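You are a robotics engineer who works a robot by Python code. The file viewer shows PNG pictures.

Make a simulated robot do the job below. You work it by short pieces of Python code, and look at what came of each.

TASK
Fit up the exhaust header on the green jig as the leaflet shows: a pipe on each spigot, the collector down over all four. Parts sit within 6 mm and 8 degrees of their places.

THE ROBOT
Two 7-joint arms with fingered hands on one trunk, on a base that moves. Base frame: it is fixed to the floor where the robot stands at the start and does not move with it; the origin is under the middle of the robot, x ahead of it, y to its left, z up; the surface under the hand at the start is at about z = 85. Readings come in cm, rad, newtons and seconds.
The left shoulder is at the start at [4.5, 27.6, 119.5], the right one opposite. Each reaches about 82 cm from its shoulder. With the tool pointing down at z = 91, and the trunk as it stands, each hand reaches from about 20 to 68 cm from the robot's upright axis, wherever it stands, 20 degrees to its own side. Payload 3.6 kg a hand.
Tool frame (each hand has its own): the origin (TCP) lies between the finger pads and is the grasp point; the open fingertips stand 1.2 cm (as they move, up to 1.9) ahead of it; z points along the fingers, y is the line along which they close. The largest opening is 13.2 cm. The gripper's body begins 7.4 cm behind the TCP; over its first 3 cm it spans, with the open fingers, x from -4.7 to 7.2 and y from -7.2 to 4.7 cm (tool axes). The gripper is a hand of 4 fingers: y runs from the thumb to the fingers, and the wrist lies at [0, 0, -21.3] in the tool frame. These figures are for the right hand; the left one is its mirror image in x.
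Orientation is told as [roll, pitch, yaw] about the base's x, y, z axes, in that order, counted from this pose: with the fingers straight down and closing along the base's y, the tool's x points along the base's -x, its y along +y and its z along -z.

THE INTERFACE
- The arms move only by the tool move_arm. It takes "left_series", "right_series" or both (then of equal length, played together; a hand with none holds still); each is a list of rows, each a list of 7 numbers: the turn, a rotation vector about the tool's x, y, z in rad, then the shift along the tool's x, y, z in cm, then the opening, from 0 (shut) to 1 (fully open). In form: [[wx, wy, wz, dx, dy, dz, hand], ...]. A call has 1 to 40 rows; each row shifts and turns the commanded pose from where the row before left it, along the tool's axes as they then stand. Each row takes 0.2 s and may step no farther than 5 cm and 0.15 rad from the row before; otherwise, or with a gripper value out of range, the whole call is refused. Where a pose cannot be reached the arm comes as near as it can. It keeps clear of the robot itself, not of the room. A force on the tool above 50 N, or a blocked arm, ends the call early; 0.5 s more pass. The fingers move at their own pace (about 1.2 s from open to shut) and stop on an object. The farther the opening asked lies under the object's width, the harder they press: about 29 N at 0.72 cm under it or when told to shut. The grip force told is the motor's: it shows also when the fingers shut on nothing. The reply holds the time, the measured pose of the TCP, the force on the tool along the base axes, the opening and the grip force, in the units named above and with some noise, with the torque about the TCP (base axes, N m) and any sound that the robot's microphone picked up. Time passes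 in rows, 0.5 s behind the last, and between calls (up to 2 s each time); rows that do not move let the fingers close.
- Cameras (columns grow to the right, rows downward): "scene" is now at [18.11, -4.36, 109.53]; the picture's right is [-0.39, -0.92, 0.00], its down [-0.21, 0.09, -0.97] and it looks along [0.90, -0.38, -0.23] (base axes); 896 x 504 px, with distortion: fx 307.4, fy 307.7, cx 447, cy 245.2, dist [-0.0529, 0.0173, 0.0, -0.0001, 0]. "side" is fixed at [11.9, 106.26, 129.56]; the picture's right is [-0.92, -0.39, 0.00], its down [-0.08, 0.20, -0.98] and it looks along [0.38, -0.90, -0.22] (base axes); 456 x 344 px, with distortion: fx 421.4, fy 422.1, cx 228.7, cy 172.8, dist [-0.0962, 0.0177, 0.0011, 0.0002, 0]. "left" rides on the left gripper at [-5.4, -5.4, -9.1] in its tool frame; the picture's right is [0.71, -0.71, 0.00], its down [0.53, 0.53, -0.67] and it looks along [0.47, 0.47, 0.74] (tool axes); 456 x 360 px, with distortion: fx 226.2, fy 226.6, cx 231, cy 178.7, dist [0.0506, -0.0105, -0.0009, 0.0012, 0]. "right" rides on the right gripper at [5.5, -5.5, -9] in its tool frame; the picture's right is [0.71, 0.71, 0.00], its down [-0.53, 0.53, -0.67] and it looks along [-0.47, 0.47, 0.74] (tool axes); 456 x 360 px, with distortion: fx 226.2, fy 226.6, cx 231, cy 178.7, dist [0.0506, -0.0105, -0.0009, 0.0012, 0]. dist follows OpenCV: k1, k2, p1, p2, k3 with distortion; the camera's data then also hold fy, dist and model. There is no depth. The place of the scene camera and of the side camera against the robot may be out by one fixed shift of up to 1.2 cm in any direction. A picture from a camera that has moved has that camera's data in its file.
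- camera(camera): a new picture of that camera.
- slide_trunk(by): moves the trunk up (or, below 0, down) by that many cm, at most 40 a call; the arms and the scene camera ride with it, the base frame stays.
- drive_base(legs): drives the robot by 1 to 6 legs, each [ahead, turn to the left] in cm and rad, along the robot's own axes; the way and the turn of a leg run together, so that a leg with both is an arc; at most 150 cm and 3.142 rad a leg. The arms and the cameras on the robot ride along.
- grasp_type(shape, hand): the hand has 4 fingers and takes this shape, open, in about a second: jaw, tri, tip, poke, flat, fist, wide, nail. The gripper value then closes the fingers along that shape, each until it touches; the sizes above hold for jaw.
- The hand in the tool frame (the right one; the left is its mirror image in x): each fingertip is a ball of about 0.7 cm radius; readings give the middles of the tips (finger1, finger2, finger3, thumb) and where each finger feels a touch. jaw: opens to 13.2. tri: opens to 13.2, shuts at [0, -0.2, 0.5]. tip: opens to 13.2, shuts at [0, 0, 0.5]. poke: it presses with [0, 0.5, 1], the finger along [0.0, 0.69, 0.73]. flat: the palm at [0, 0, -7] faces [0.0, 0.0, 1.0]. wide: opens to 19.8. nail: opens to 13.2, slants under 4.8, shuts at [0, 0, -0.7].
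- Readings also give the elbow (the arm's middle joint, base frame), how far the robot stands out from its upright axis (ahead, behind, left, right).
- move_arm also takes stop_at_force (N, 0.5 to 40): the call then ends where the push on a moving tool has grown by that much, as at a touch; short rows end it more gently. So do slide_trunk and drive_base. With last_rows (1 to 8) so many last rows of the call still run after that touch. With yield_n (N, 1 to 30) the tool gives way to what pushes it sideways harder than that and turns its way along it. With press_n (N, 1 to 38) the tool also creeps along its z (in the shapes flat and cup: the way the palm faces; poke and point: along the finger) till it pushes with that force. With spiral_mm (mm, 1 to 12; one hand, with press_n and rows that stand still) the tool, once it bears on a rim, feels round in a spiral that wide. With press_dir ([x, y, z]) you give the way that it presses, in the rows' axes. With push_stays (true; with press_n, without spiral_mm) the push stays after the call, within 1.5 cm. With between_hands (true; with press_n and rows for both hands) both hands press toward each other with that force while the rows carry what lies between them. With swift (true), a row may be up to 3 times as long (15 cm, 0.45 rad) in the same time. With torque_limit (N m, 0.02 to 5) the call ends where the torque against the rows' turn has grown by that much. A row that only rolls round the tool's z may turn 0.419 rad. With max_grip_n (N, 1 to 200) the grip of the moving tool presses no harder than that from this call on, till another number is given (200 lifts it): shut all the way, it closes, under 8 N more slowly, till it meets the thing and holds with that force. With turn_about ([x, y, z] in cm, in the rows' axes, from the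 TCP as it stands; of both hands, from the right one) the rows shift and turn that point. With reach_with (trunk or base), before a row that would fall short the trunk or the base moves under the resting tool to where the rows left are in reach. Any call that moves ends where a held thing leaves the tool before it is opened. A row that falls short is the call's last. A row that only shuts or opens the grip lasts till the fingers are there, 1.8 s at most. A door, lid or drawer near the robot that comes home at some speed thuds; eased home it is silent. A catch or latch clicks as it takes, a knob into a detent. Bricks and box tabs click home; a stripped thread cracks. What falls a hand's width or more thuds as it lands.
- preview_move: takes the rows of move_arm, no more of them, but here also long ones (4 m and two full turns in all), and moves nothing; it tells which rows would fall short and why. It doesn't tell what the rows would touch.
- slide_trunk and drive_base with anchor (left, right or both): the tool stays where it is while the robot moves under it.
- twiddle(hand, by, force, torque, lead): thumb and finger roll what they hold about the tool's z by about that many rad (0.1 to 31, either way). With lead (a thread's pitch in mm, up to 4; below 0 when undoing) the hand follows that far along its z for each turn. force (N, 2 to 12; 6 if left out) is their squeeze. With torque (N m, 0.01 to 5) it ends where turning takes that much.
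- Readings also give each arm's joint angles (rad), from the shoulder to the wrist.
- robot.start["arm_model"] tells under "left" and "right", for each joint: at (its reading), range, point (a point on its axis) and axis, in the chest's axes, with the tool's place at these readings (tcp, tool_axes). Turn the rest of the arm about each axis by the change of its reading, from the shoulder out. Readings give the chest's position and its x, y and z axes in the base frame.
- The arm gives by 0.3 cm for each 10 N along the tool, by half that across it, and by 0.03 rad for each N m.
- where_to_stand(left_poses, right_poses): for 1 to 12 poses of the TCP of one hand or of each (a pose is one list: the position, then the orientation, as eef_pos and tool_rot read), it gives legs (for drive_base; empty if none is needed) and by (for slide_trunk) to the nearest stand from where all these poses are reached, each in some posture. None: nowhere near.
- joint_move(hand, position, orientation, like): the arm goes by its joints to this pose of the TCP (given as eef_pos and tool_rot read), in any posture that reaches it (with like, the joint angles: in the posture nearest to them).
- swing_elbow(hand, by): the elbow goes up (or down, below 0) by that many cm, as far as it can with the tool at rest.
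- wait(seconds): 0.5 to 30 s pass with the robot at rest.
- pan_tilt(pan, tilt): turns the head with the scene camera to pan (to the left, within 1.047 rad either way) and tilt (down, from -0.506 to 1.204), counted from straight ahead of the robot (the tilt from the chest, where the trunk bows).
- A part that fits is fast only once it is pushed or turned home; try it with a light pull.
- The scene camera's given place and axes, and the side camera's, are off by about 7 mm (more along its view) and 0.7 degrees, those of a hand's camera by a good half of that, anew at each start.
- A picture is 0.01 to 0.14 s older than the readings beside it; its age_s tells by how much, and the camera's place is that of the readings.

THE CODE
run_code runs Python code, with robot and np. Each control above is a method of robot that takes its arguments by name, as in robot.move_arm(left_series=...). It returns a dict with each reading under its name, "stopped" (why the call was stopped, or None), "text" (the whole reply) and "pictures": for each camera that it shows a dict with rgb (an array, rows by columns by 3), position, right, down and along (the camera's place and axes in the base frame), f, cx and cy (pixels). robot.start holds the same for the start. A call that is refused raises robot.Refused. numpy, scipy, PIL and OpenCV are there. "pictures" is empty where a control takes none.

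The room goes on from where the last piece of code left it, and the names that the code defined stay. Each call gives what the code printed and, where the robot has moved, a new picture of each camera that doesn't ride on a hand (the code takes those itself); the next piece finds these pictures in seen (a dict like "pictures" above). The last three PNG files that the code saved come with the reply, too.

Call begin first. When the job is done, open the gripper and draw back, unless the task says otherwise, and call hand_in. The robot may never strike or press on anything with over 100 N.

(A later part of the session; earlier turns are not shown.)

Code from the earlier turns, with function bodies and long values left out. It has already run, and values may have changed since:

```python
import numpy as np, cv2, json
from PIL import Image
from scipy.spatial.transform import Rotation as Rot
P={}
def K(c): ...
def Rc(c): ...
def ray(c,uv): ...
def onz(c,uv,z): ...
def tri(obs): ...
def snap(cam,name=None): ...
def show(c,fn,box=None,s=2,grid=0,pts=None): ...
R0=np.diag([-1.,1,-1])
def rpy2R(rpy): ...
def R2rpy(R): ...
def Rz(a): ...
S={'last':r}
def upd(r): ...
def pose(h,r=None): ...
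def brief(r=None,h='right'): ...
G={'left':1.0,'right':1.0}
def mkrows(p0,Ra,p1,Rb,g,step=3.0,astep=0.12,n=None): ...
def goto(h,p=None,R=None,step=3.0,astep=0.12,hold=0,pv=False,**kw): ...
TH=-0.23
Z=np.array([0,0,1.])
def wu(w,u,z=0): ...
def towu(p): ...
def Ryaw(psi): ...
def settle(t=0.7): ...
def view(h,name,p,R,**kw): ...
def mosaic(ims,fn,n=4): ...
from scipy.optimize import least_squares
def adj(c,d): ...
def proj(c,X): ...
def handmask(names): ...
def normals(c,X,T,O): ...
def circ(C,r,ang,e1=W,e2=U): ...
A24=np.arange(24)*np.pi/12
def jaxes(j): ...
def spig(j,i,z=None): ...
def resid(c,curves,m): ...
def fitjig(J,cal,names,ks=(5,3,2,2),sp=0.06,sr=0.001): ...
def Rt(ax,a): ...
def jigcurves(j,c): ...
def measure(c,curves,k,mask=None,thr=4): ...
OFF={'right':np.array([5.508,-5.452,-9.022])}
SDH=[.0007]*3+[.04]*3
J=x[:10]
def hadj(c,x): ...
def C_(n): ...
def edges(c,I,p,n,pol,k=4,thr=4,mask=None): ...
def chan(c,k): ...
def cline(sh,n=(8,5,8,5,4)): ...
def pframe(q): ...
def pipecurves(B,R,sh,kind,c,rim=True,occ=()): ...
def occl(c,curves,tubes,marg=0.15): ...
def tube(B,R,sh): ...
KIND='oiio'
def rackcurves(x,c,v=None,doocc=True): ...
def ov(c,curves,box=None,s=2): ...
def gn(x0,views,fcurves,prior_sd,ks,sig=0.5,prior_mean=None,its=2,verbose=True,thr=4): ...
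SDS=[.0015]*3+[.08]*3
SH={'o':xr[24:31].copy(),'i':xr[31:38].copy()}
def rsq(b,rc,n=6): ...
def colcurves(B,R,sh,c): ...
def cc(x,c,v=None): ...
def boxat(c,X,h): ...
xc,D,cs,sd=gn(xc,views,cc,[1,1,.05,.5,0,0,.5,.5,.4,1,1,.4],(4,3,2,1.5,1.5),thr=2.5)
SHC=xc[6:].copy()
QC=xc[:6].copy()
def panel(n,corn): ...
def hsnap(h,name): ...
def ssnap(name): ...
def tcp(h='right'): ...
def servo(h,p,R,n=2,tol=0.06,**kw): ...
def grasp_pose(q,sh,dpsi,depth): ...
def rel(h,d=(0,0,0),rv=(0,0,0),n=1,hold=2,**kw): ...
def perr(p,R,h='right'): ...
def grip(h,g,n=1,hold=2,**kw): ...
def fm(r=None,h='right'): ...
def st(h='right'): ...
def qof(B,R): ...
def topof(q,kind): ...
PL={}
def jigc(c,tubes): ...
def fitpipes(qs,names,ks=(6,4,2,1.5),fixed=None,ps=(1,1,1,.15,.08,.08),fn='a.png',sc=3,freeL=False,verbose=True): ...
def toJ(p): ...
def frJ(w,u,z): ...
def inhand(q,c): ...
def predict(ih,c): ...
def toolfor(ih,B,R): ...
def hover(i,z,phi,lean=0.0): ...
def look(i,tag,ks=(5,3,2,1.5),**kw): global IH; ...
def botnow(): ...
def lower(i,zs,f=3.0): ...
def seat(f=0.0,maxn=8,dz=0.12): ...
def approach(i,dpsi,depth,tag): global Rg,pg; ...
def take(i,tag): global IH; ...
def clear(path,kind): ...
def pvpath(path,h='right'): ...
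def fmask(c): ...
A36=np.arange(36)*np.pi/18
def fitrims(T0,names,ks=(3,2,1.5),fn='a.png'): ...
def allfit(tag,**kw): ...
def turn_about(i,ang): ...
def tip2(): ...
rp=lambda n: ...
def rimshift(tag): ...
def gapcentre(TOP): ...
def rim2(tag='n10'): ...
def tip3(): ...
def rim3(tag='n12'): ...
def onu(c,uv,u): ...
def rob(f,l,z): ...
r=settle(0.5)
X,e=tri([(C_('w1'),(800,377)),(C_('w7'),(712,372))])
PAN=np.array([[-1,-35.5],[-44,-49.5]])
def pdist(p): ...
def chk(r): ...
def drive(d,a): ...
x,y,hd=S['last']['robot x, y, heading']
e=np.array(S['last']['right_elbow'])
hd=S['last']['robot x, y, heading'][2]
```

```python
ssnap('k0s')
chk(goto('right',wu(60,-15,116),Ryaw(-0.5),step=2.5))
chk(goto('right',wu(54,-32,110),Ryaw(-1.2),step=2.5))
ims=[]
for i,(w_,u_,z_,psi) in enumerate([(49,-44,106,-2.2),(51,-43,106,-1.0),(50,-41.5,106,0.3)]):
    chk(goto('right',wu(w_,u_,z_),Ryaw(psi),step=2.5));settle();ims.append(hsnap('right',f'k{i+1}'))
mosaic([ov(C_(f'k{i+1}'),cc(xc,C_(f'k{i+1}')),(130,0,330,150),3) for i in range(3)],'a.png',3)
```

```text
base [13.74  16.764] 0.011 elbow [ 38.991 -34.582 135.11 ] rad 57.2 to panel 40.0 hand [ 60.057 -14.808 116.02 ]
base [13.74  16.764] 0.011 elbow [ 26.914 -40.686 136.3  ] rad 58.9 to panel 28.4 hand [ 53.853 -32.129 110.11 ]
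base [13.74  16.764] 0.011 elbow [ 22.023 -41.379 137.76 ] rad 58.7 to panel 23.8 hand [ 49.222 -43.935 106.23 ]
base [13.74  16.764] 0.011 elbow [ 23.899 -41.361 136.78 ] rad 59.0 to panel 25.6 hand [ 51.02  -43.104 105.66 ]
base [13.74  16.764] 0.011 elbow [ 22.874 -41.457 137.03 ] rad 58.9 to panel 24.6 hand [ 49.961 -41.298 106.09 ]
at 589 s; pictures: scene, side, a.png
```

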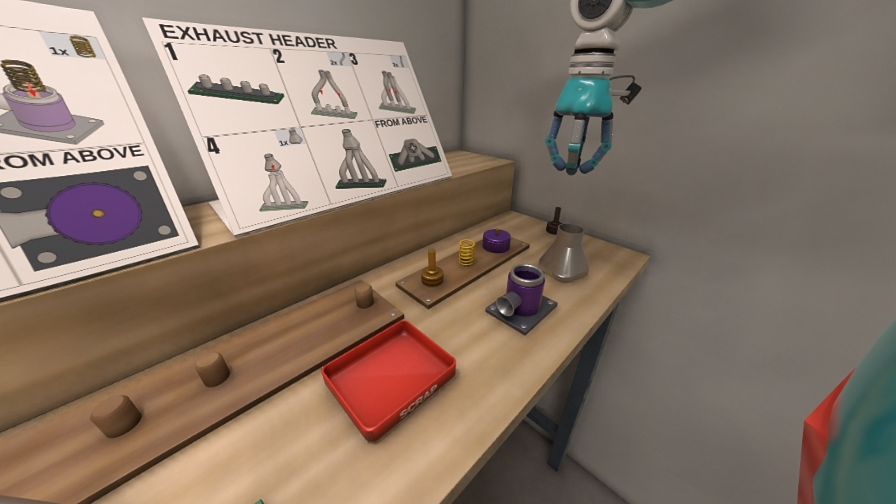

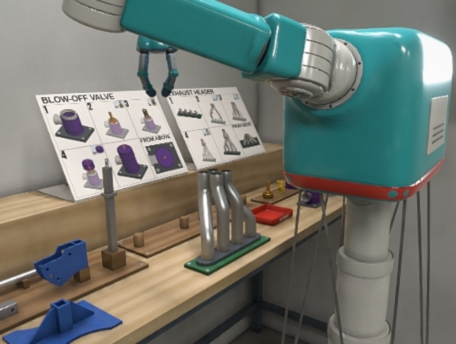

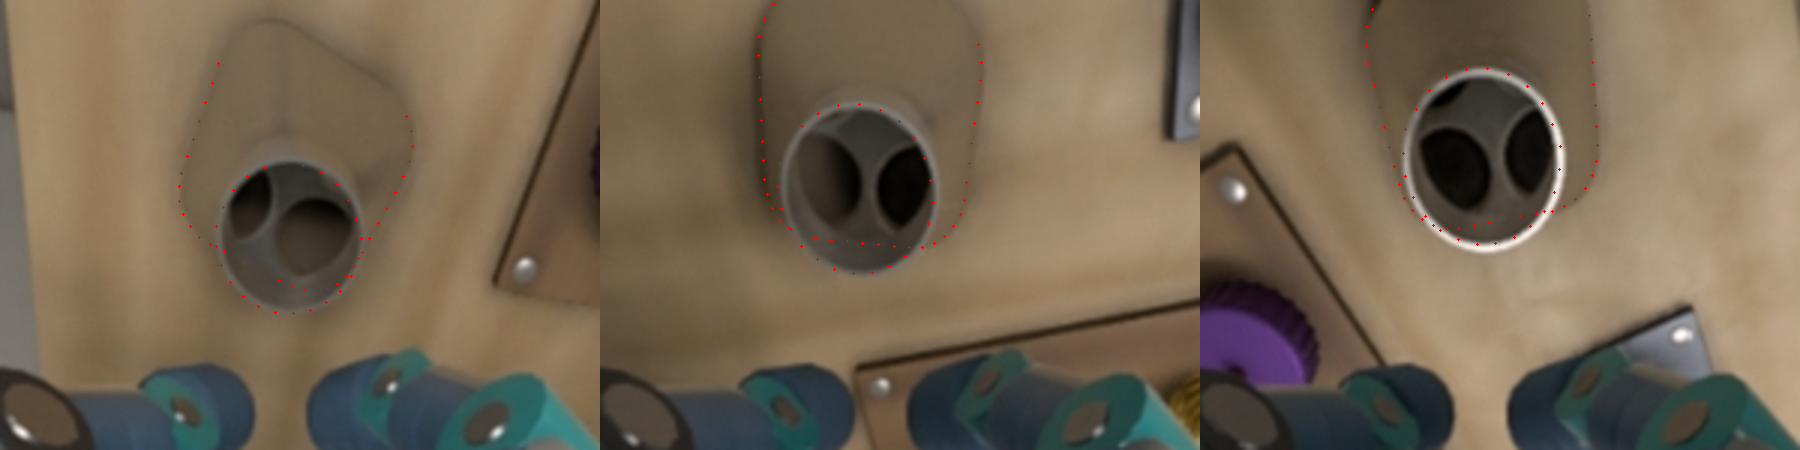

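```python
def colcurves2(B,R,sh,c):
    out=colcurves(B,R,sh,c);Ct=B+R[:,2]*sh[4];el=(c['position']-Ct)@R[:,2]/np.linalg.norm(c['position']-Ct)
    if el>0.7:
        out[2][5][:]=False;out[3][5][:]=False
        out[0][5]=(out[0][2]*(c['position']-out[0][0])).sum(1)>0
    X,T,O=circ(Ct,sh[6],A36,R[:,0],R[:,1]);out.append([X,T,O,'g',2,np.full(36,el>0.7)])
    # hidden by the neck
    tb=[(B+R[:,2]*np.linspace(sh[3],sh[4]-1,4)[:,None],sh[5],False)];occl(c,out[:2],tb,0.2)
    return out
cc=lambda x,c,v=None:colcurves2(*pframe(x[:6]),x[6:],c)
xc=np.r_[QC,SHC,2.17]
names=['k1','k2','k3','k0s','s_scene','h1_-0.9_0.6']
views=[dict(c=C_(n),sd=SDH if n in('k1','k2','k3') else [.003]*3+[.1]*3) for n in names]
xc,D,cs,sd=gn(xc,views,cc,[1,1,.05,.5,0,0,.5,.5,.4,1,1,.4,.3],(3,2,1.5,1.5),thr=2);print(xc,sd,sep='\n')
mosaic([ov(c,cc(xc,c),(130,0,330,150),3) for c in cs[:3]],'a.png',3)
QC=xc[:6].copy();SHC=xc[6:].copy()
B,R=pframe(QC);pg=B+Z*(SHC[4]-1.0);Rg=R@Rz(-np.pi/4)@R0;print(towu(pg),R2rpy(Rg))
G['right']=0.55
chk(goto('right',pg+Z*4,Rg,step=2,hold=2));servo('right',pg+Z*4,Rg,1)
hsnap('right','k4');Image.fromarray(ov(C_('k4'),cc(xc,C_('k4')),None,2)).save('b.png')
```

```text
med [(72, 0.11), (63, 0.16), (59, 0.08), (78, 0.16), (77, 0.22), (78, 0.17)]
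[ 49.089 -43.58   85.036  -0.299   0.      0.      3.983   2.117   1.251   6.232   8.987   2.26    2.225]
[0.026 0.026 0.043 0.006 0.    0.    0.015 0.043 0.073 0.053 0.026 0.012 0.007]
[ 49.089 -43.58   93.023] [ 0.     0.    -1.314]
base [13.74  16.764] 0.011 elbow [ 24.678 -41.62  133.78 ] rad 59.4 to panel 26.4 hand [ 49.117 -43.837  97.03 ]
err [ 0.084  0.107 -0.044] [ 0.001 -0.    -0.001]
at 593 s; pictures: scene, side, a.png, b.png
```

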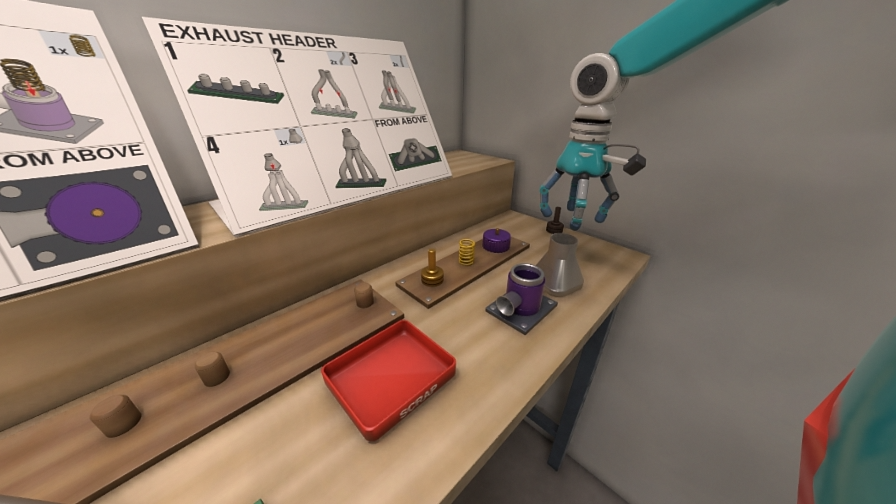

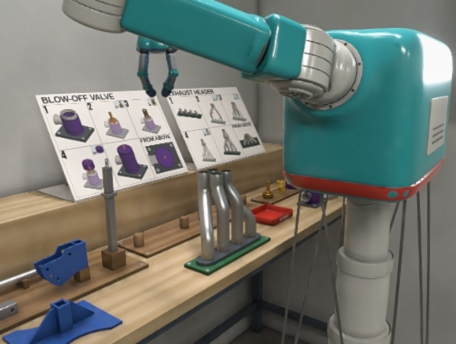

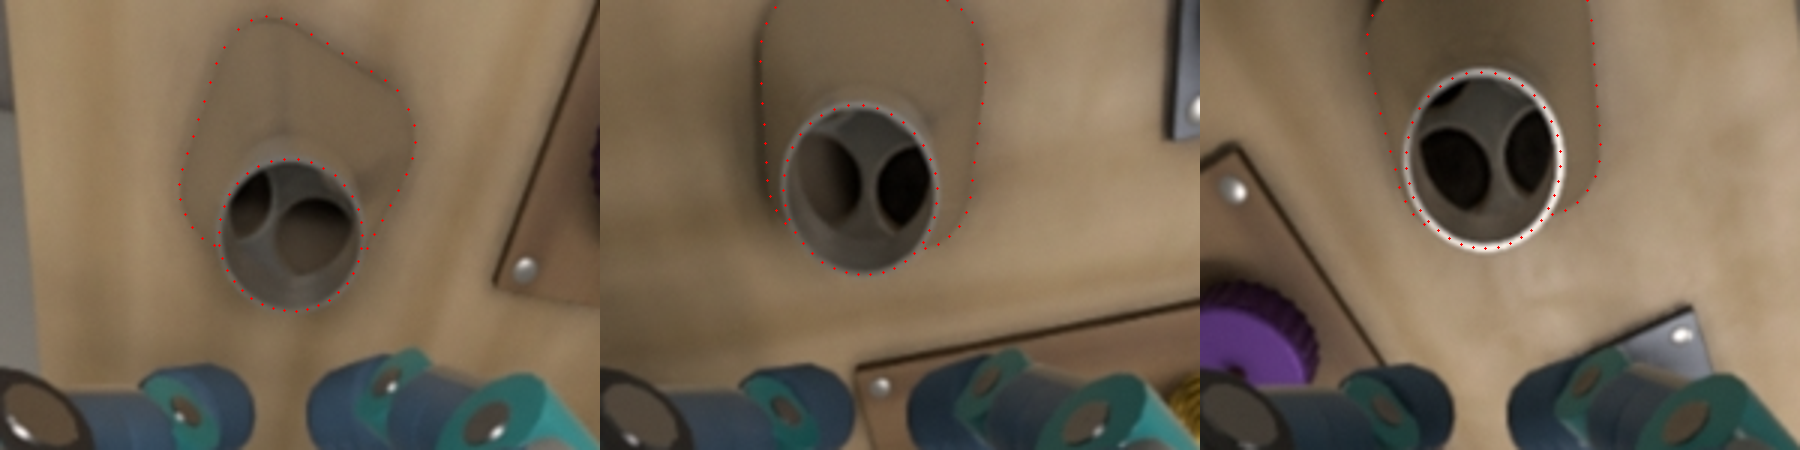

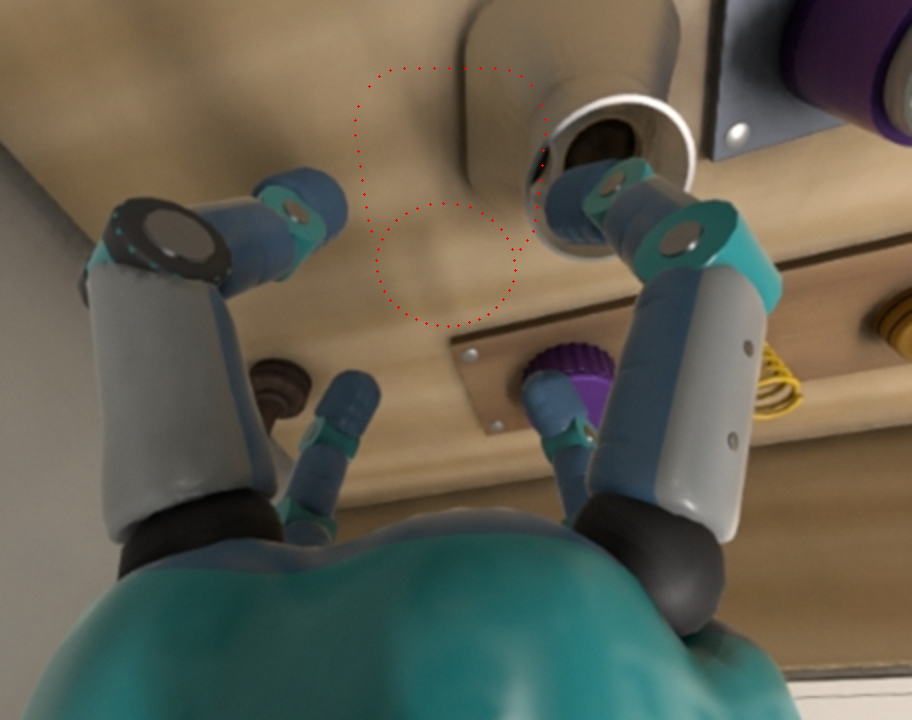

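```python
print(S['last']['text'])
chk(goto('right',pose('right')[0]+Z*9,step=1.5,hold=2));grip('right',0.15,hold=2)
ssnap('k5s');c=hsnap('right','k5')
X=onz(C_('k4'),(305.5,88),94.0)[0];print(towu(X),towu(onz(C_('k5s'),(563.5,239),94.0)))
mosaic([show(P['k0s'],None,(470,190,620,340),5),show(P['k5s'],None,(470,190,620,340),5)],'a.png',2);show(c,'b.png');
```

```text
time: 592.8
left_eef_pos: [58.72, 32.73, 126.75]
left_tool_rot: [0.001, 0.001, -0.222]
left_force: [0.7, 0.7, 0.5]
left_mean force: [0.24, -0.3, 0.01]
left_moment: [-0.03, 0.0, 0.02]
left_grip_width: 2.03
left_grasp_force: 0.0
left_shape: jaw
left_fingertips: [[-1.79, 0.04, 0.51], [-0.03, 1.64, 0.49], [1.7, -0.06, 0.51], [0.02, -1.67, 0.54]]
left_joint angles: [1.585, 1.375, -1.025, 2.077, -1.127, 1.78, -0.445]
left_elbow: [49.71, 59.62, 141.27]
right_eef_pos: [37.9, -53.48, 96.96]
right_tool_rot: [0.001, 0.001, -1.315]
right_force: [1.2, -0.3, -0.8]
right_mean force: [-0.36, -0.02, -0.17]
right_moment: [0.02, 0.01, 0.0]
right_grip_width: 7.18
right_grasp_force: 0.0
right_shape: jaw
right_fingertips: [[4.36, 0.04, 0.51], [-0.01, 4.29, 0.55], [-4.27, 0.02, 0.55], [0.01, -4.29, 0.56]]
right_joint angles: [0.768, 1.682, -1.323, 1.576, 1.765, -0.991, -0.449]
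right_elbow: [14.58, -46.34, 133.92]
right joints allow a turn about the tool's z of: [3.316, -2.443]
trunk travel left (down, up): [-57.4, 10.1]
robot x, y, heading: [17.2, 13.19, -0.219]
stands out: [43.4, 25.9, 58.6, 67.1]
chest position: [17.97, 13.2, 129.56]
chest axes: [[0.9754, -0.2203, -0.0032], [0.2203, 0.9754, 0.0001], [0.0031, -0.0008, 1.0]]
head pan, tilt: [-0.799, 0.499]
stops so far: 3
base [13.74  16.764] 0.011 elbow [ 21.91  -41.333 137.73 ] rad 58.7 to panel 23.6 hand [ 49.155 -43.427 106.11 ]
[ 47.681 -38.239  94.   ] [[ 47.936 -38.215  94.   ]]
at 596 s; pictures: scene, side, a.png, b.png
```

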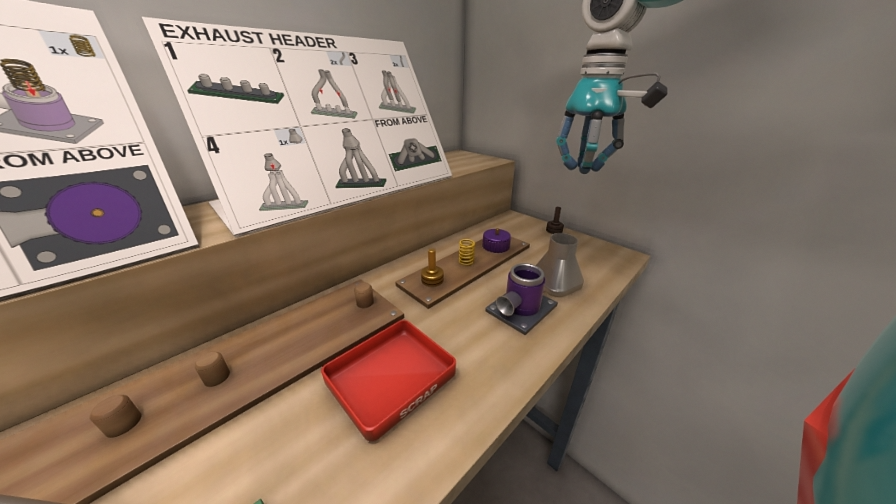

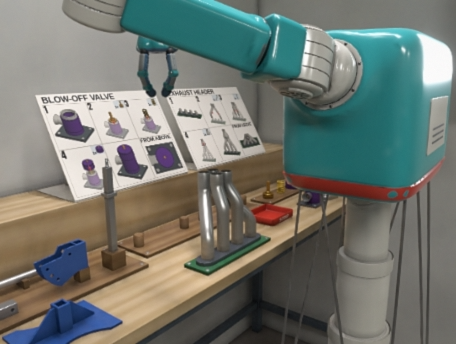

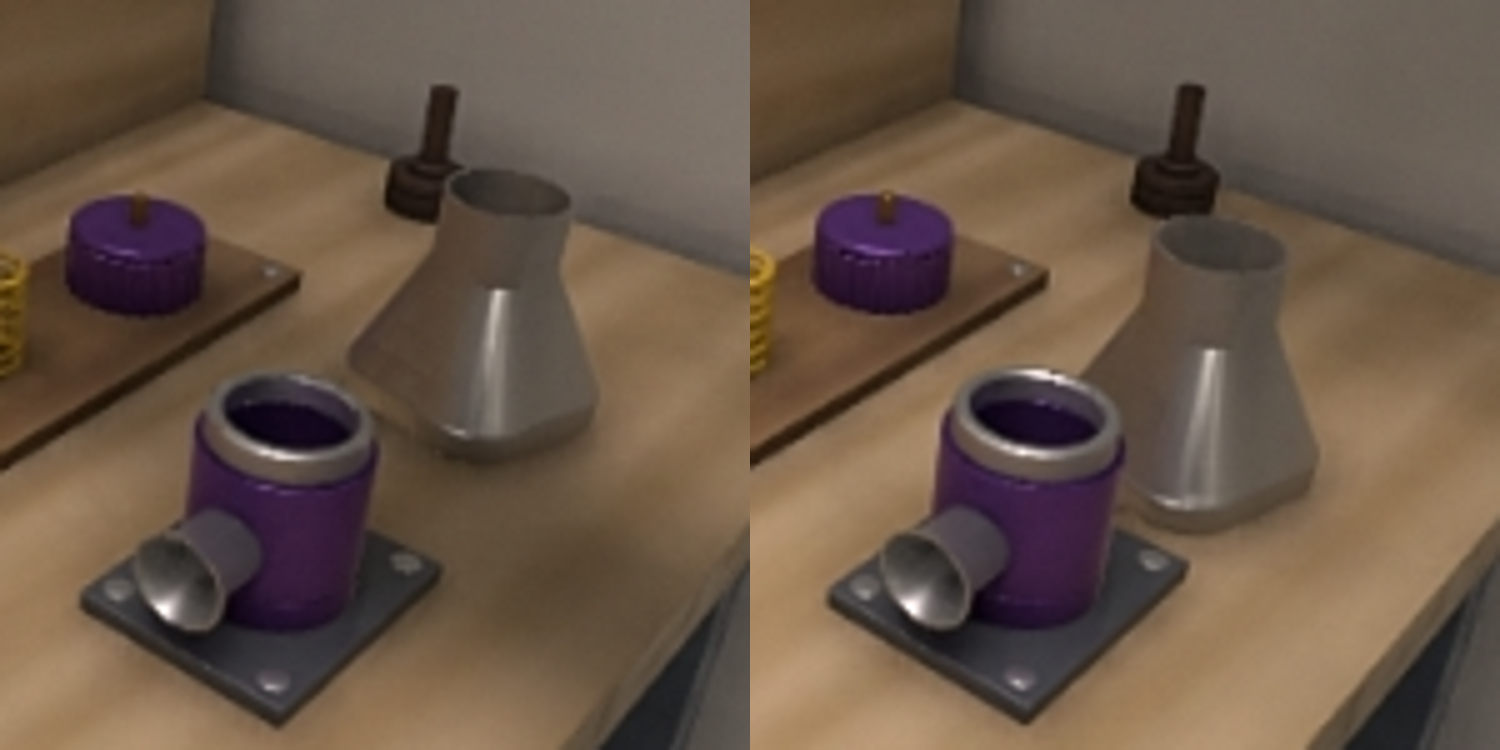

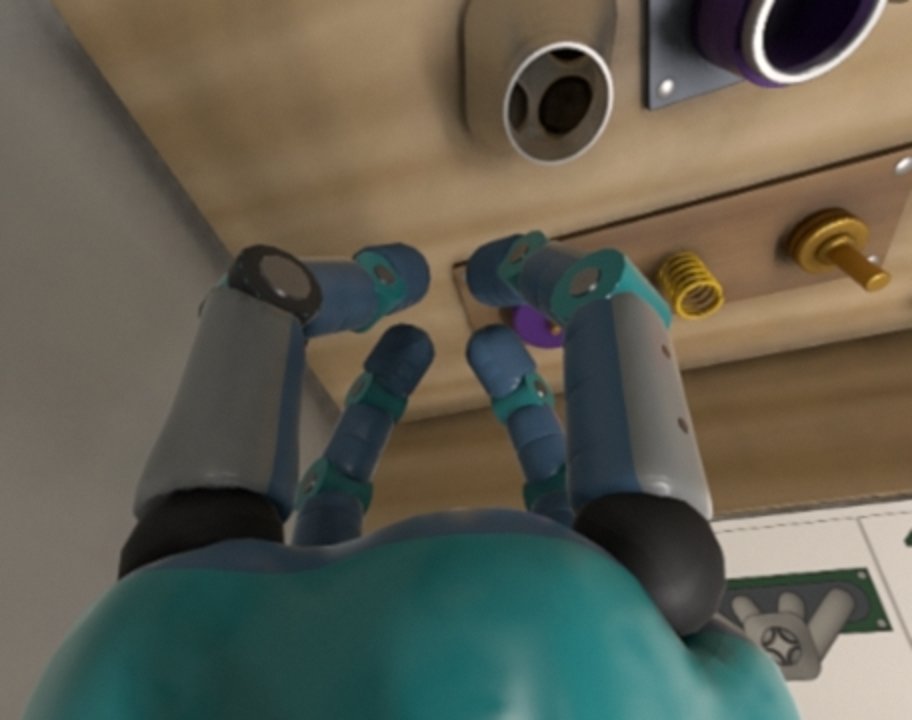

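```python
chk(goto('right',wu(48.5,-37,104),Ryaw(-1.0),step=2));settle();hsnap('right','k6');ssnap('k6s')
xc=np.r_[47.7,-38.22,85.03,-0.3,0,0,SHC]
views=[dict(c=C_(n),sd=SDH if n[-1]!='s' else [.003]*3+[.1]*3) for n in ['k5','k6','k6s']]
xc,D,cs,sd=gn(xc,views,cc,[1,1,.05,.5,0,0]+[0]*7,(5,3,2,1.5),thr=2);print(xc[:6],sd[:6]);QC=xc[:6].copy()
B,R=pframe(QC);pg=B+Z*(SHC[4]-1.0);Rg=R@Rz(-np.pi/4)@R0;print(towu(pg),R2rpy(Rg))
grip('right',0.52,hold=3)
chk(goto('right',pg+Z*7,Rg,step=1.5,hold=2));chk(goto('right',pg+Z*4,Rg,step=1,hold=2,stop_at_force=3));servo('right',pg+Z*4,Rg,1)
hsnap('right','k7');Image.fromarray(ov(C_('k7'),cc(xc,C_('k7')),None,2)).save('b.png')
```

```text
base [13.74  16.764] 0.011 elbow [ 22.79  -41.405 137.31 ] rad 58.9 to panel 24.5 hand [ 48.612 -36.766 103.95 ]
med [(54, 0.08), (71, 0.23), (77, 0.21)]
[ 48.073 -38.527  85.03   -0.269   0.      0.   ] [0.032 0.031 0.034 0.007 0.    0.   ]
[ 48.073 -38.527  93.017] [ 0.     0.    -1.284]
base [13.74  16.764] 0.011 elbow [ 22.974 -41.752 135.61 ] rad 59.2 to panel 24.8 hand [ 47.971 -38.898  99.77 ]
base [13.74  16.764] 0.011 elbow [ 24.336 -41.823 134.53 ] rad 59.5 to panel 26.1 hand [ 48.122 -38.359  97.16 ]
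err [ 0.051  0.02  -0.025] [ 0.001 -0.004  0.003]
at 604 s; pictures: scene, side, b.png
```

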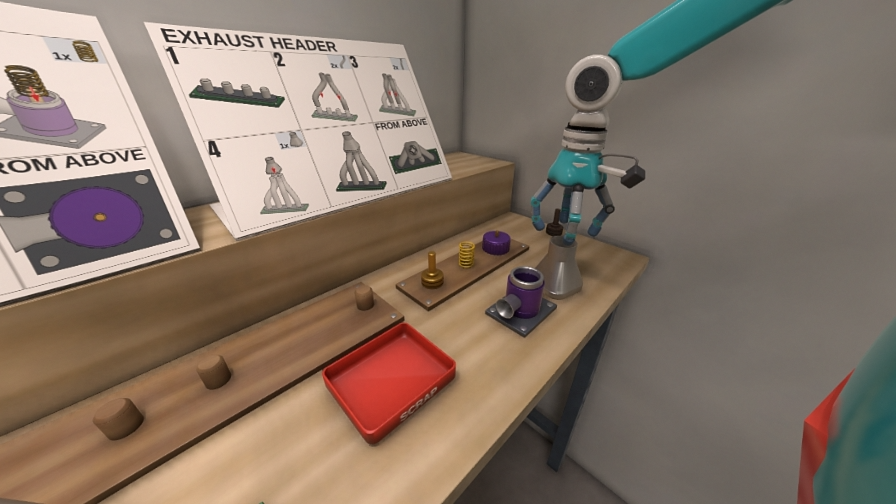

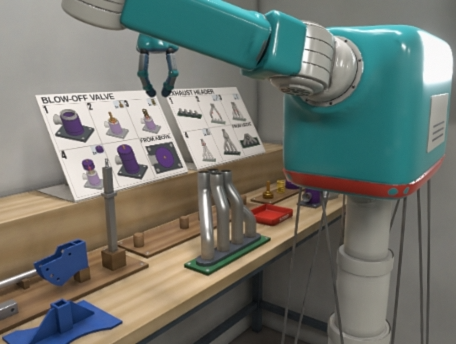

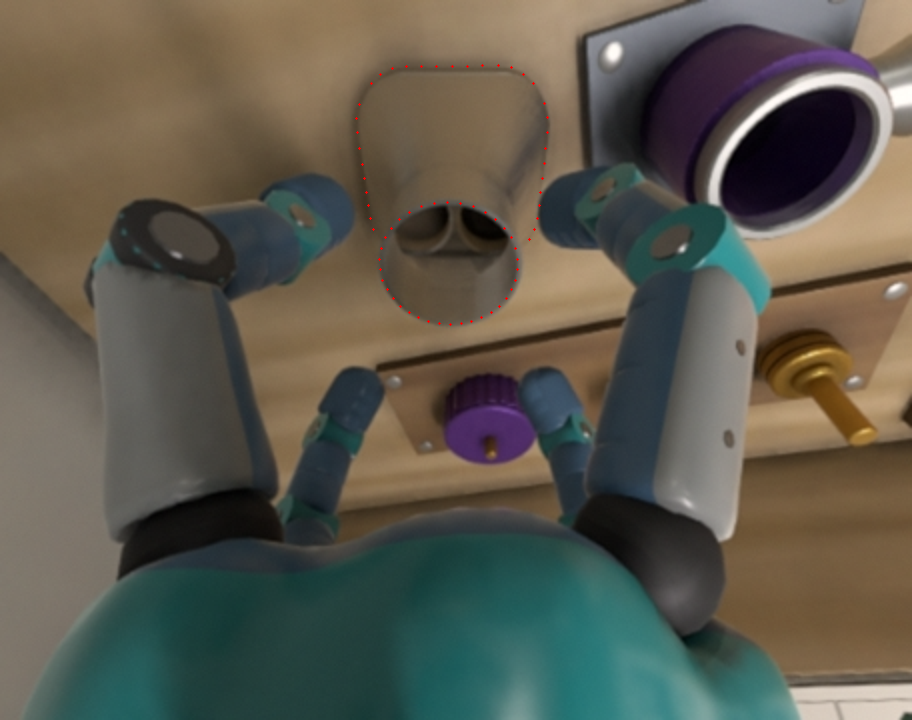

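```python
p0,Ra=tcp();r=chk(rel('right',pg-p0,n=6,stop_at_force=4));perr(pg,Rg)
p0,Ra=tcp()
if np.linalg.norm(pg-p0)>0.15: rel('right',pg-p0);perr(pg,Rg)
grip('right',0.39);r=grip('right',0.15,n=6,hold=3,max_grip_n=200);st();print(r['right_fingertips'],r.get('right_touch'),r['right_grasp_force'])
c=hsnap('right','k8');IH=inhand(QC,c)
if r['right_grasp_force']>20 and 4<r['right_grip_width']<5.2:
    for d in [0.6,2,3]:
        r=chk(rel('right',Z*d,n=3,hold=4,stop_at_force=12));st()
    chk(rel('right',Z*8,n=5,hold=2));st()
c=hsnap('right','k9');xc[:6]=predict(IH,c);Image.fromarray(ov(C_('k9'),cc(xc,C_('k9')),None,2)).save('b.png')
```

```text
base [13.74  16.764] 0.011 elbow [ 25.223 -41.708 131.98 ] rad 59.6 to panel 26.9 hand [ 48.043 -38.46   92.94 ]
[-0.023 -0.018 -0.08 ] [ 1.112 -3.97   3.271] [17.8, 13.2, 130.14]
[ 48.079 -38.482  92.88 ] [0.004, -0.001, -1.281] F [-0.315  0.029  0.04 ] M [ 0.008  0.053 -0.04 ] w 4.39 None []
[[2.56, 0.04, 0.44], [0.05, 2.55, 0.42], [-2.53, -0.04, 0.37], [0.04, -2.59, 0.45]] [[2.18, -0.08, 0.38], [-0.02, 2.2, 0.44], [-2.19, -0.01, 0.44], [-0.06, -2.13, 0.46]] 29.2
base [13.74  16.764] 0.011 elbow [ 25.021 -41.416 132.33 ] rad 59.3 to panel 26.7 hand [ 48.06  -38.487  93.62 ]
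[ 48.06  -38.487  93.62 ] [0.004, -0.001, -1.281] F [-0.154  0.221 -2.38 ] M [-0.022  0.005  0.01 ] w 4.39 None []
base [13.74  16.764] 0.011 elbow [ 24.687 -41.7   133.58 ] rad 59.5 to panel 26.4 hand [ 47.896 -38.577  95.48 ]
[ 47.896 -38.577  95.48 ] [0.004, -0.001, -1.281] F [-0.085  0.011 -3.11 ] M [-0.029  0.034  0.   ] w 4.39 None []
base [13.74  16.764] 0.011 elbow [ 23.654 -41.85  135.5  ] rad 59.4 to panel 25.5 hand [ 48.034 -38.596  98.49 ]
[ 48.034 -38.596  98.49 ] [0.004, -0.001, -1.281] F [ 0.115  0.253 -2.88 ] M [ 0.014 -0.017  0.01 ] w 4.39 None []
base [13.74  16.764] 0.011 elbow [ 21.182 -41.381 138.44 ] rad 58.6 to panel 22.9 hand [ 48.08  -38.575 106.64 ]
[ 48.08  -38.575 106.64 ] [0.004, -0.001, -1.281] F [-0.213  0.34  -2.67 ] M [0. 0. 0.] w 4.39 None []
at 617 s; pictures: scene, side, b.png
```

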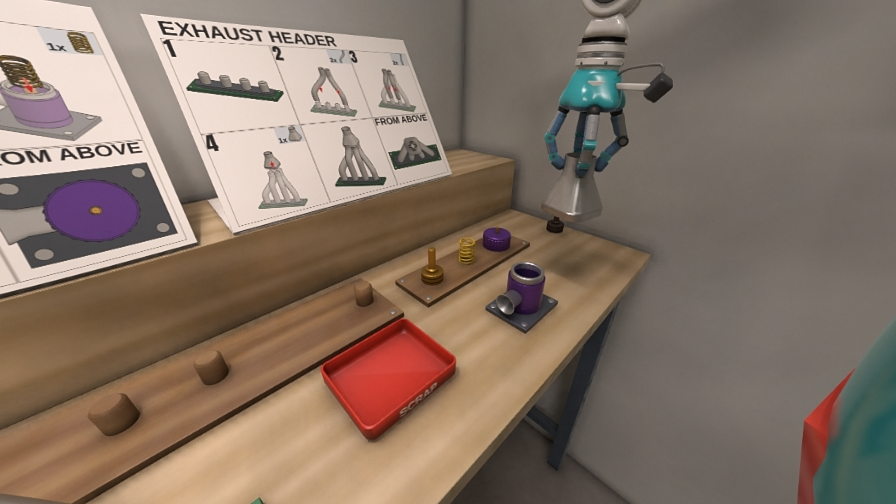

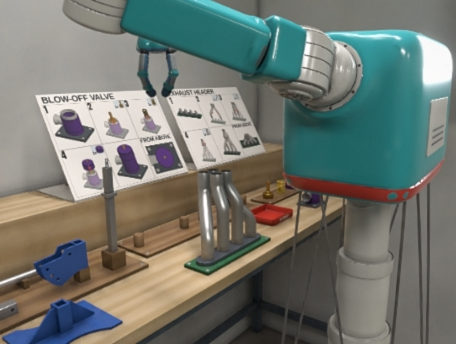

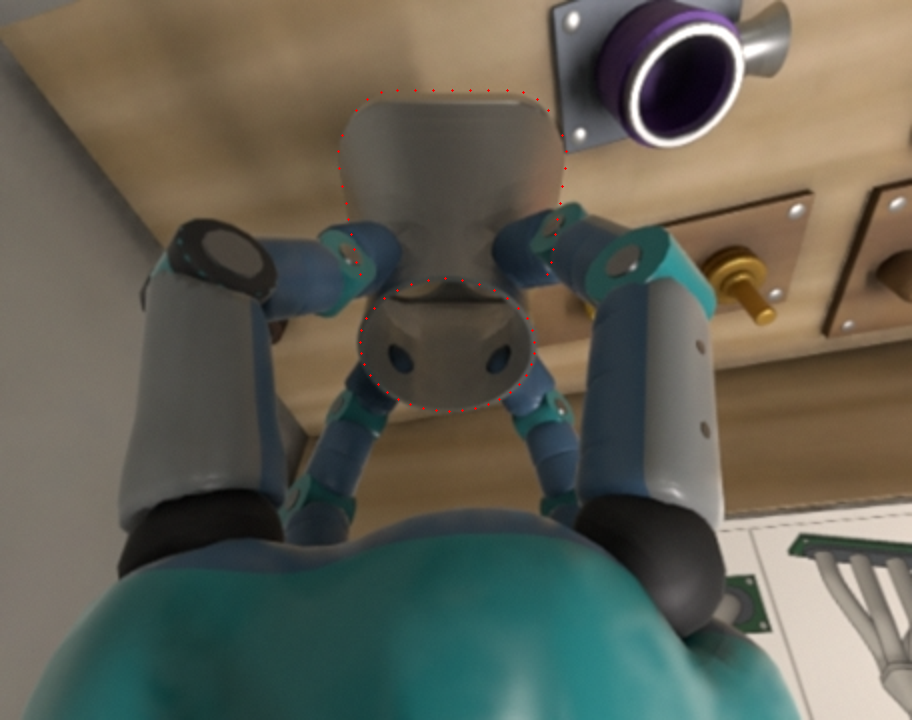

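```python
chk(goto('right',wu(56,-30,113),Ryaw(-0.8),step=2))
chk(goto('right',wu(55,-10,120),Ryaw(-0.8),step=2))
upd(robot.pan_tilt(pan=-0.85,tilt=-0.25));c=ssnap('tmp');Ch=C_('tmp')['position'];print(towu(Ch))
d=wu(-0.48,0.66,-0.58);d/=np.linalg.norm(d);ax=np.cross(-Z,d);Rv=Rot.from_rotvec(ax/np.linalg.norm(ax)*np.arccos(-d[2])).as_matrix()@Ryaw(-0.8)
pv_=Ch+15*wu(0.58,-0.72,0.38)-8*d;print(towu(pv_),towu(pv_-21.3*d),towu(pv_+Rv@OFF['right']))
if pvpath([(pv_,Rv)]):
    chk(goto('right',pv_,Rv,step=1.5,astep=0.06));settle();st();hsnap('right','u0');ssnap('u0s')
    u,v=proj(C_('u0s'),pv_+8*d)[0].astype(int);show(P['u0s'],'a.png',(u-130,v-130,u+130,v+130),4,grid=20)
```

```text
base [13.74  16.764] 0.011 elbow [ 28.792 -40.153 135.15 ] rad 58.9 to panel 30.2 hand [ 55.946 -29.883 113.18 ]
base [13.74  16.764] 0.011 elbow [ 39.294 -34.079 135.64 ] rad 56.9 to panel 40.3 hand [ 55.183 -10.219 120.03 ]
[ 29.574   9.206 126.524]
[ 42.11   -6.868 136.859] [ 52.321 -20.909 149.198] [ 39.845 -14.255 145.901]
7 every row is in reach
right fingertips at the last pose, as now bent (base frame): [[38.1, -14.6, 138.5], [41.2, -14.7, 136.7], [39.9, -17.0, 134.4], [36.8, -17.0, 136.1]]
base [13.74  16.764] 0.011 elbow [ 32.204 -38.625 137.37 ] rad 58.4 to panel 33.4 hand [ 41.862  -6.754 136.38 ]
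[ 41.879  -6.781 136.41 ] [0.193, 0.937, -0.931] F [ 0.023  0.077 -3.2  ] M [-0.064 -0.077  0.   ] w 4.4 None []
at 628 s; pictures: scene, side, a.png
```

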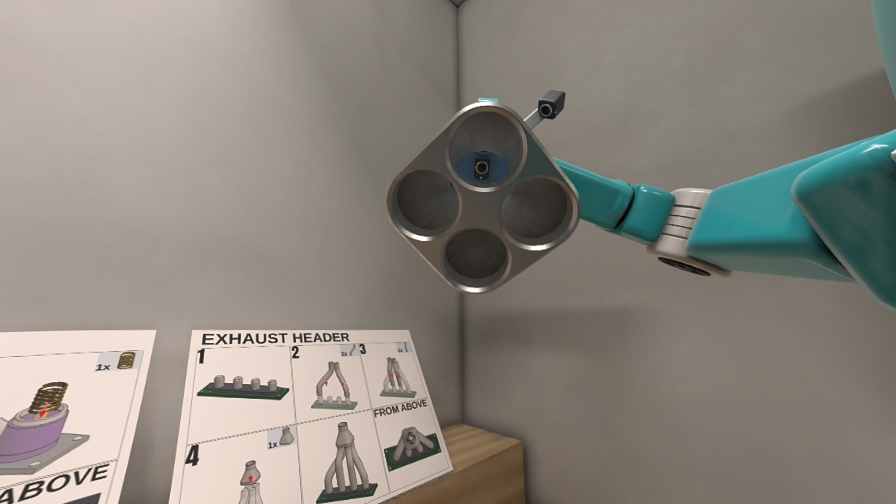

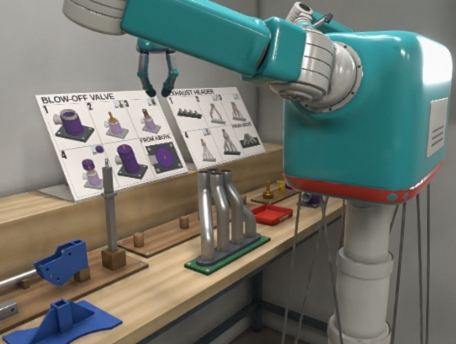

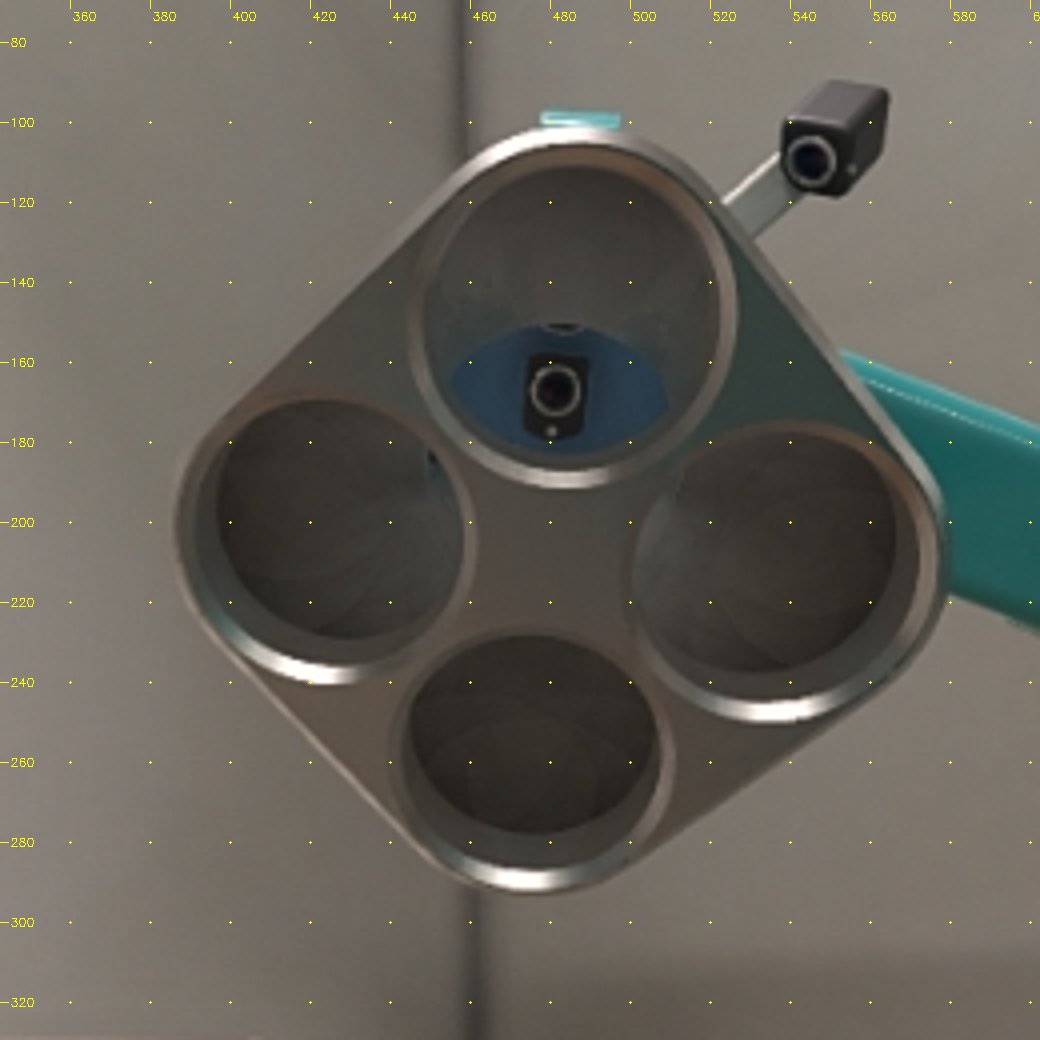

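```python
B0=P['u0']['tcp']+P['u0']['R']@IH[0];Rr=P['u0']['R']@IH[1]
def under(x,c,v=None):
    B=B0+Rr@x[:3];R=Rr@Rot.from_rotvec(x[3:6]).as_matrix();a_,r1,r2,dc,tp,b_,rc=x[6:13];out=[];cp=c['position']
    for sx in(1,-1):
        for sy in(1,-1):
            C=B+R@[sx*a_,sy*a_,0]
            X,T,O=circ(C,r1,A36,R[:,0],R[:,1]);out.append([X,T,O,'rgb',0,(O@(R@[sx,sy,0]))<0.2])
            X,T,O=circ(C+R[:,2]*dc,r2,A36,R[:,0],R[:,1]);out.append([X,T,O,'rgb',0,np.ones(36,bool)])
            X,T,O=circ(C+R[:,2]*tp,r2,A36,R[:,0],R[:,1]);f=(O*(cp-X)).sum(1)/np.linalg.norm(cp-X,axis=1);out.append([X,T,O,'rgb',0,f<-0.25])
    X,T,O=rsq(b_,rc,10);X=B+X@R.T;T=T@R.T;O=O@R.T;out.append([X,T,O,'rgb',0,(O*(cp-X)).sum(1)<0])
    return out
c=C_('u0s');x0=np.r_[np.zeros(6),1.95,1.87,1.68,0.2,1.2,3.98,2.05]
# start from the four hole centres
obs=np.array([(486,148),(425,204),(476,259),(540,212)],float)
def f(x):
    B=B0+Rr@x[:3];R=Rr@Rot.from_rotvec(x[3:6]).as_matrix();p=proj(c,[B+R@[sx*1.95,sy*1.95,0] for sx in(1,-1) for sy in(1,-1)])
    j=np.linalg.norm(p[:,None]-p.mean(0)-obs[None]+obs.mean(0),axis=2).argmin(1);return np.r_[(p-obs[j]).ravel(),x[:3]/0.5,x[3:]/0.02]
x0[:6]=least_squares(f,np.zeros(6)).x;print(x0[:6])
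xu,D,cs,sd=gn(x0,[dict(c=c,sd=[1e-5]*6)],under,[.5,.5,.5,.05,.05,.05,.3,.3,.3,.1,.5,0,.3],(3,2,1.5,1.2),thr=2);print(xu,sd,sep='\n')
Image.fromarray(ov(c,under(xu,c),(370,90,600,310),5)).save('a.png')
```

```text
[-0.009 -0.163  0.127 -0.003 -0.006 -0.005]
med [(317, 0.56)]
[ 0.066 -0.205  0.366 -0.023 -0.002  0.003  1.939  1.796  1.685 -0.057  1.018  3.98   2.046]
[0.005 0.007 0.02  0.003 0.003 0.001 0.005 0.007 0.005 0.023 0.027 0.    0.026]
at 628 s; pictures: a.png
```

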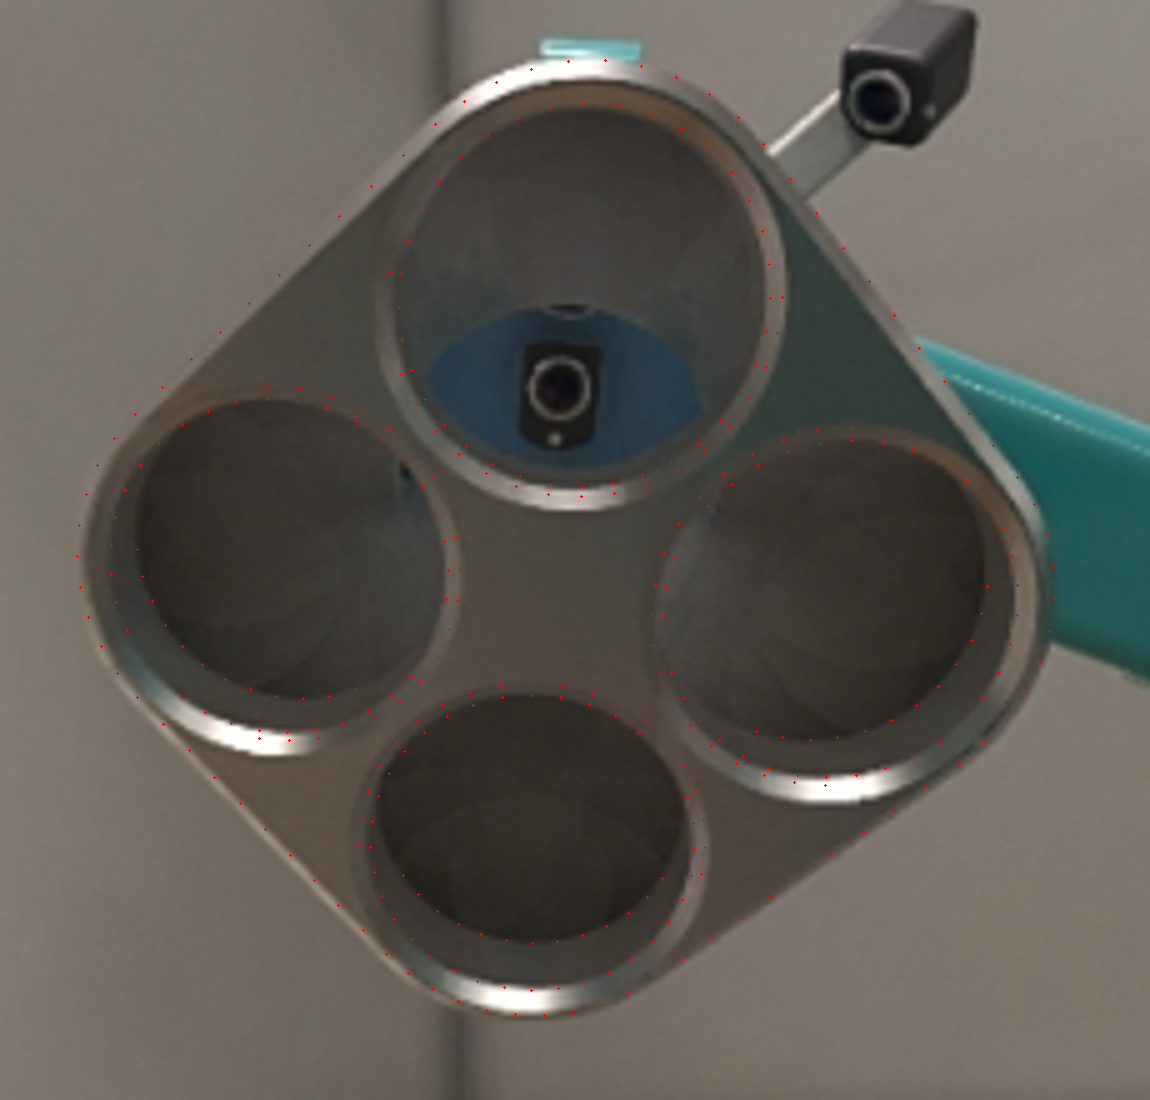

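```python
AH=1.94
Rcol=Rz(TH+J[2])
p,R=toolfor(IH,frJ(4.96,0,109.0),Rcol)
chk(goto('right',wu(53,-5,124),R,step=1.5,astep=0.06))
upd(robot.pan_tilt(pan=0.3,tilt=0.55))
if pvpath([(p+Z*3,R),(p,R)]):
    chk(goto('right',p+Z*3,R,step=1.8));chk(goto('right',p,R,step=0.8,hold=3,stop_at_force=4))
st();print(S['last']['right_joint angles'])
def fitall(qc,names,ks=(4,3,2,1.5),fn='a.png',pps=(.05,.05,.05,.03,.006,.006),sc=3):
    def cur(x,c,v):
        B,R=pframe(x[:6]);cv=colcurves(B,R,SHC,c);Ct=B+R[:,2]*SHC[4];el=(c['position']-Ct)@R[:,2]/np.linalg.norm(c['position']-Ct)
        if el>0.6: cv[0][5]=(cv[0][2]*(c['position']-cv[0][0])).sum(1)>0;cv[3][5][:]=False
        fr={k:pframe(x[6+6*k:12+6*k]) for k in range(4)};cvs={k:pipecurves(*fr[k],SH[KIND[k]],KIND[k],c) for k in range(4)};tb=None
        if v['meas']:
            tb={k:tube(*fr[k],SH[KIND[k]]) for k in fr}
            X,_,_=rsq(SHC[0],SHC[1]);hull=cv2.convexHull(np.vstack([proj(c,B+X@R.T),proj(c,B+(X+[0,0,1.3])@R.T),proj(c,circ(B+R[:,2]*SHC[3],SHC[5],A24)[0])]).astype(np.float32))
            above=(c['position']-B)@R[:,2]>0
            out_=lambda Xs:np.array([cv2.pointPolygonTest(hull,(float(a),float(b)),True)<-2.5 for a,b in proj(c,Xs)])
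            for k in range(4):
                occl(c,cvs[k],[(t,1.58,kk==k) for kk,t in tb.items()])
                for q in cvs[k]: q[5]=q[5]&(out_(q[0]) if above else ((q[0]-B)@R[:,2]<-0.1))
            tb=list(tb.values())
            if el>0.6: occl(c,cv[:2],[(B+R[:,2]*np.linspace(SHC[3],SHC[4]-1,4)[:,None],SHC[5],False)],0.2)
        jc=jigc(c,tb)
        if v['meas']:
            for q in jc: q[5]=q[5]&out_(q[0])
        return cv+sum(cvs.values(),[])+jc
    views=[dict(c=C_(n),mask=fmask(P[n]),sd=P[n].get('sd',SDS if P[n]['cam']=='scene' else SDH)) for n in names]
    x,D,cs,sd=gn(np.r_[qc,np.concatenate([PL[k] for k in range(4)])],views,cur,[1,1,1,.1,.05,.05]+list(pps)*4,ks,thr=2.5)
    B,R=pframe(x[:6]);print('collector J',toJ(B),'yaw',round(np.degrees(x[3]-J[2]),2),'tilt',x[4:6],'sd',sd[:6])
    out={k:x[6+6*k:12+6*k] for k in range(4)}
    for k,s_ in zip(range(4),[(1,1),(-1,1),(-1,-1),(1,-1)]):
        t=topof(out[k],KIND[k]);e=R.T@(t-B)-[AH*s_[0],AH*s_[1],0];print(' pipe',k,'top',toJ(t),'phi',round(np.degrees(out[k][3]-J[2]),1),'bot z',round(out[k][2],2),'vs hole',e,round(np.hypot(*e[:2]),2))
    if fn:
        ims=[]
        for c,v in zip(cs,views):
            v['meas']=True;cv=cur(x,c,v);pts=np.vstack([proj(c,q[0]) for q in cv])[v['m'][2]];u0,v0=proj(c,B-Z*3)[0].astype(int)
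            ims.append(show(c,None,(u0-100,v0-140,u0+100,v0+140),sc,pts=pts))
        mosaic(ims,fn,min(3,len(ims)))
    return x[:6],out,cs
c=hsnap('right','m0');ssnap('m0s');qc,o,cs=fitall(predict(IH,c),['m0','m0s'],ks=(6,4,2,1.5));print('pred',toJ(pframe(predict(IH,c))[0]),predict(IH,c)[3:])
```

```text
base [13.74  16.764] 0.011 elbow [ 41.245 -30.962 138.95 ] rad 55.1 to panel 42.5 hand [ 52.997  -4.876 124.27 ]
8 every row is in reach
right fingertips at the last pose, as now bent (base frame): [[54.4, 14.5, 116.4], [57.9, 13.5, 116.4], [57.0, 10.1, 116.4], [53.5, 10.9, 116.4]]
base [13.74  16.764] 0.011 elbow [ 48.584  -3.968 138.02 ] rad 40.5 to panel 58.8 hand [ 51.445  24.606 119.87 ]
base [13.74  16.764] 0.011 elbow [ 48.98   -4.122 136.86 ] rad 41.0 to panel 59.0 hand [ 51.664  24.986 116.82 ]
[ 51.664  24.986 116.82 ] [0.001, -0.004, -1.033] F [-0.143 -0.003 -2.81 ] M [ 0.002 -0.01   0.02 ] w 4.4 None []
[1.756, 0.236, -1.234, 1.449, 1.717, -1.613, 0.813]
med [(116, 0.19), (362, 0.19)]
collector J [  5.22   -0.022 108.953] yaw 1.17 tilt [-0.031  0.008] sd [0.024 0.022 0.026 0.006 0.006 0.003]
 pipe 0 top [  7.067   1.818 105.689] phi -46.0 bot z 86.93 vs hole [-0.158 -0.111 -3.306] 0.19
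 pipe 1 top [  2.884   1.816 105.868] phi -22.4 bot z 86.95 vs hole [-0.452 -0.03  -2.996] 0.45
 pipe 2 top [  2.99   -2.064 105.875] phi 17.5 bot z 86.96 vs hole [-0.426 -0.031 -3.023] 0.43
 pipe 3 top [  7.045  -1.72  105.684] phi 46.0 bot z 86.96 vs hole [-0.252  0.233 -3.338] 0.34
pred [  4.988   0.077 109.   ] [-0.021  0.     0.004]
at 641 s; pictures: scene, side, a.png
```

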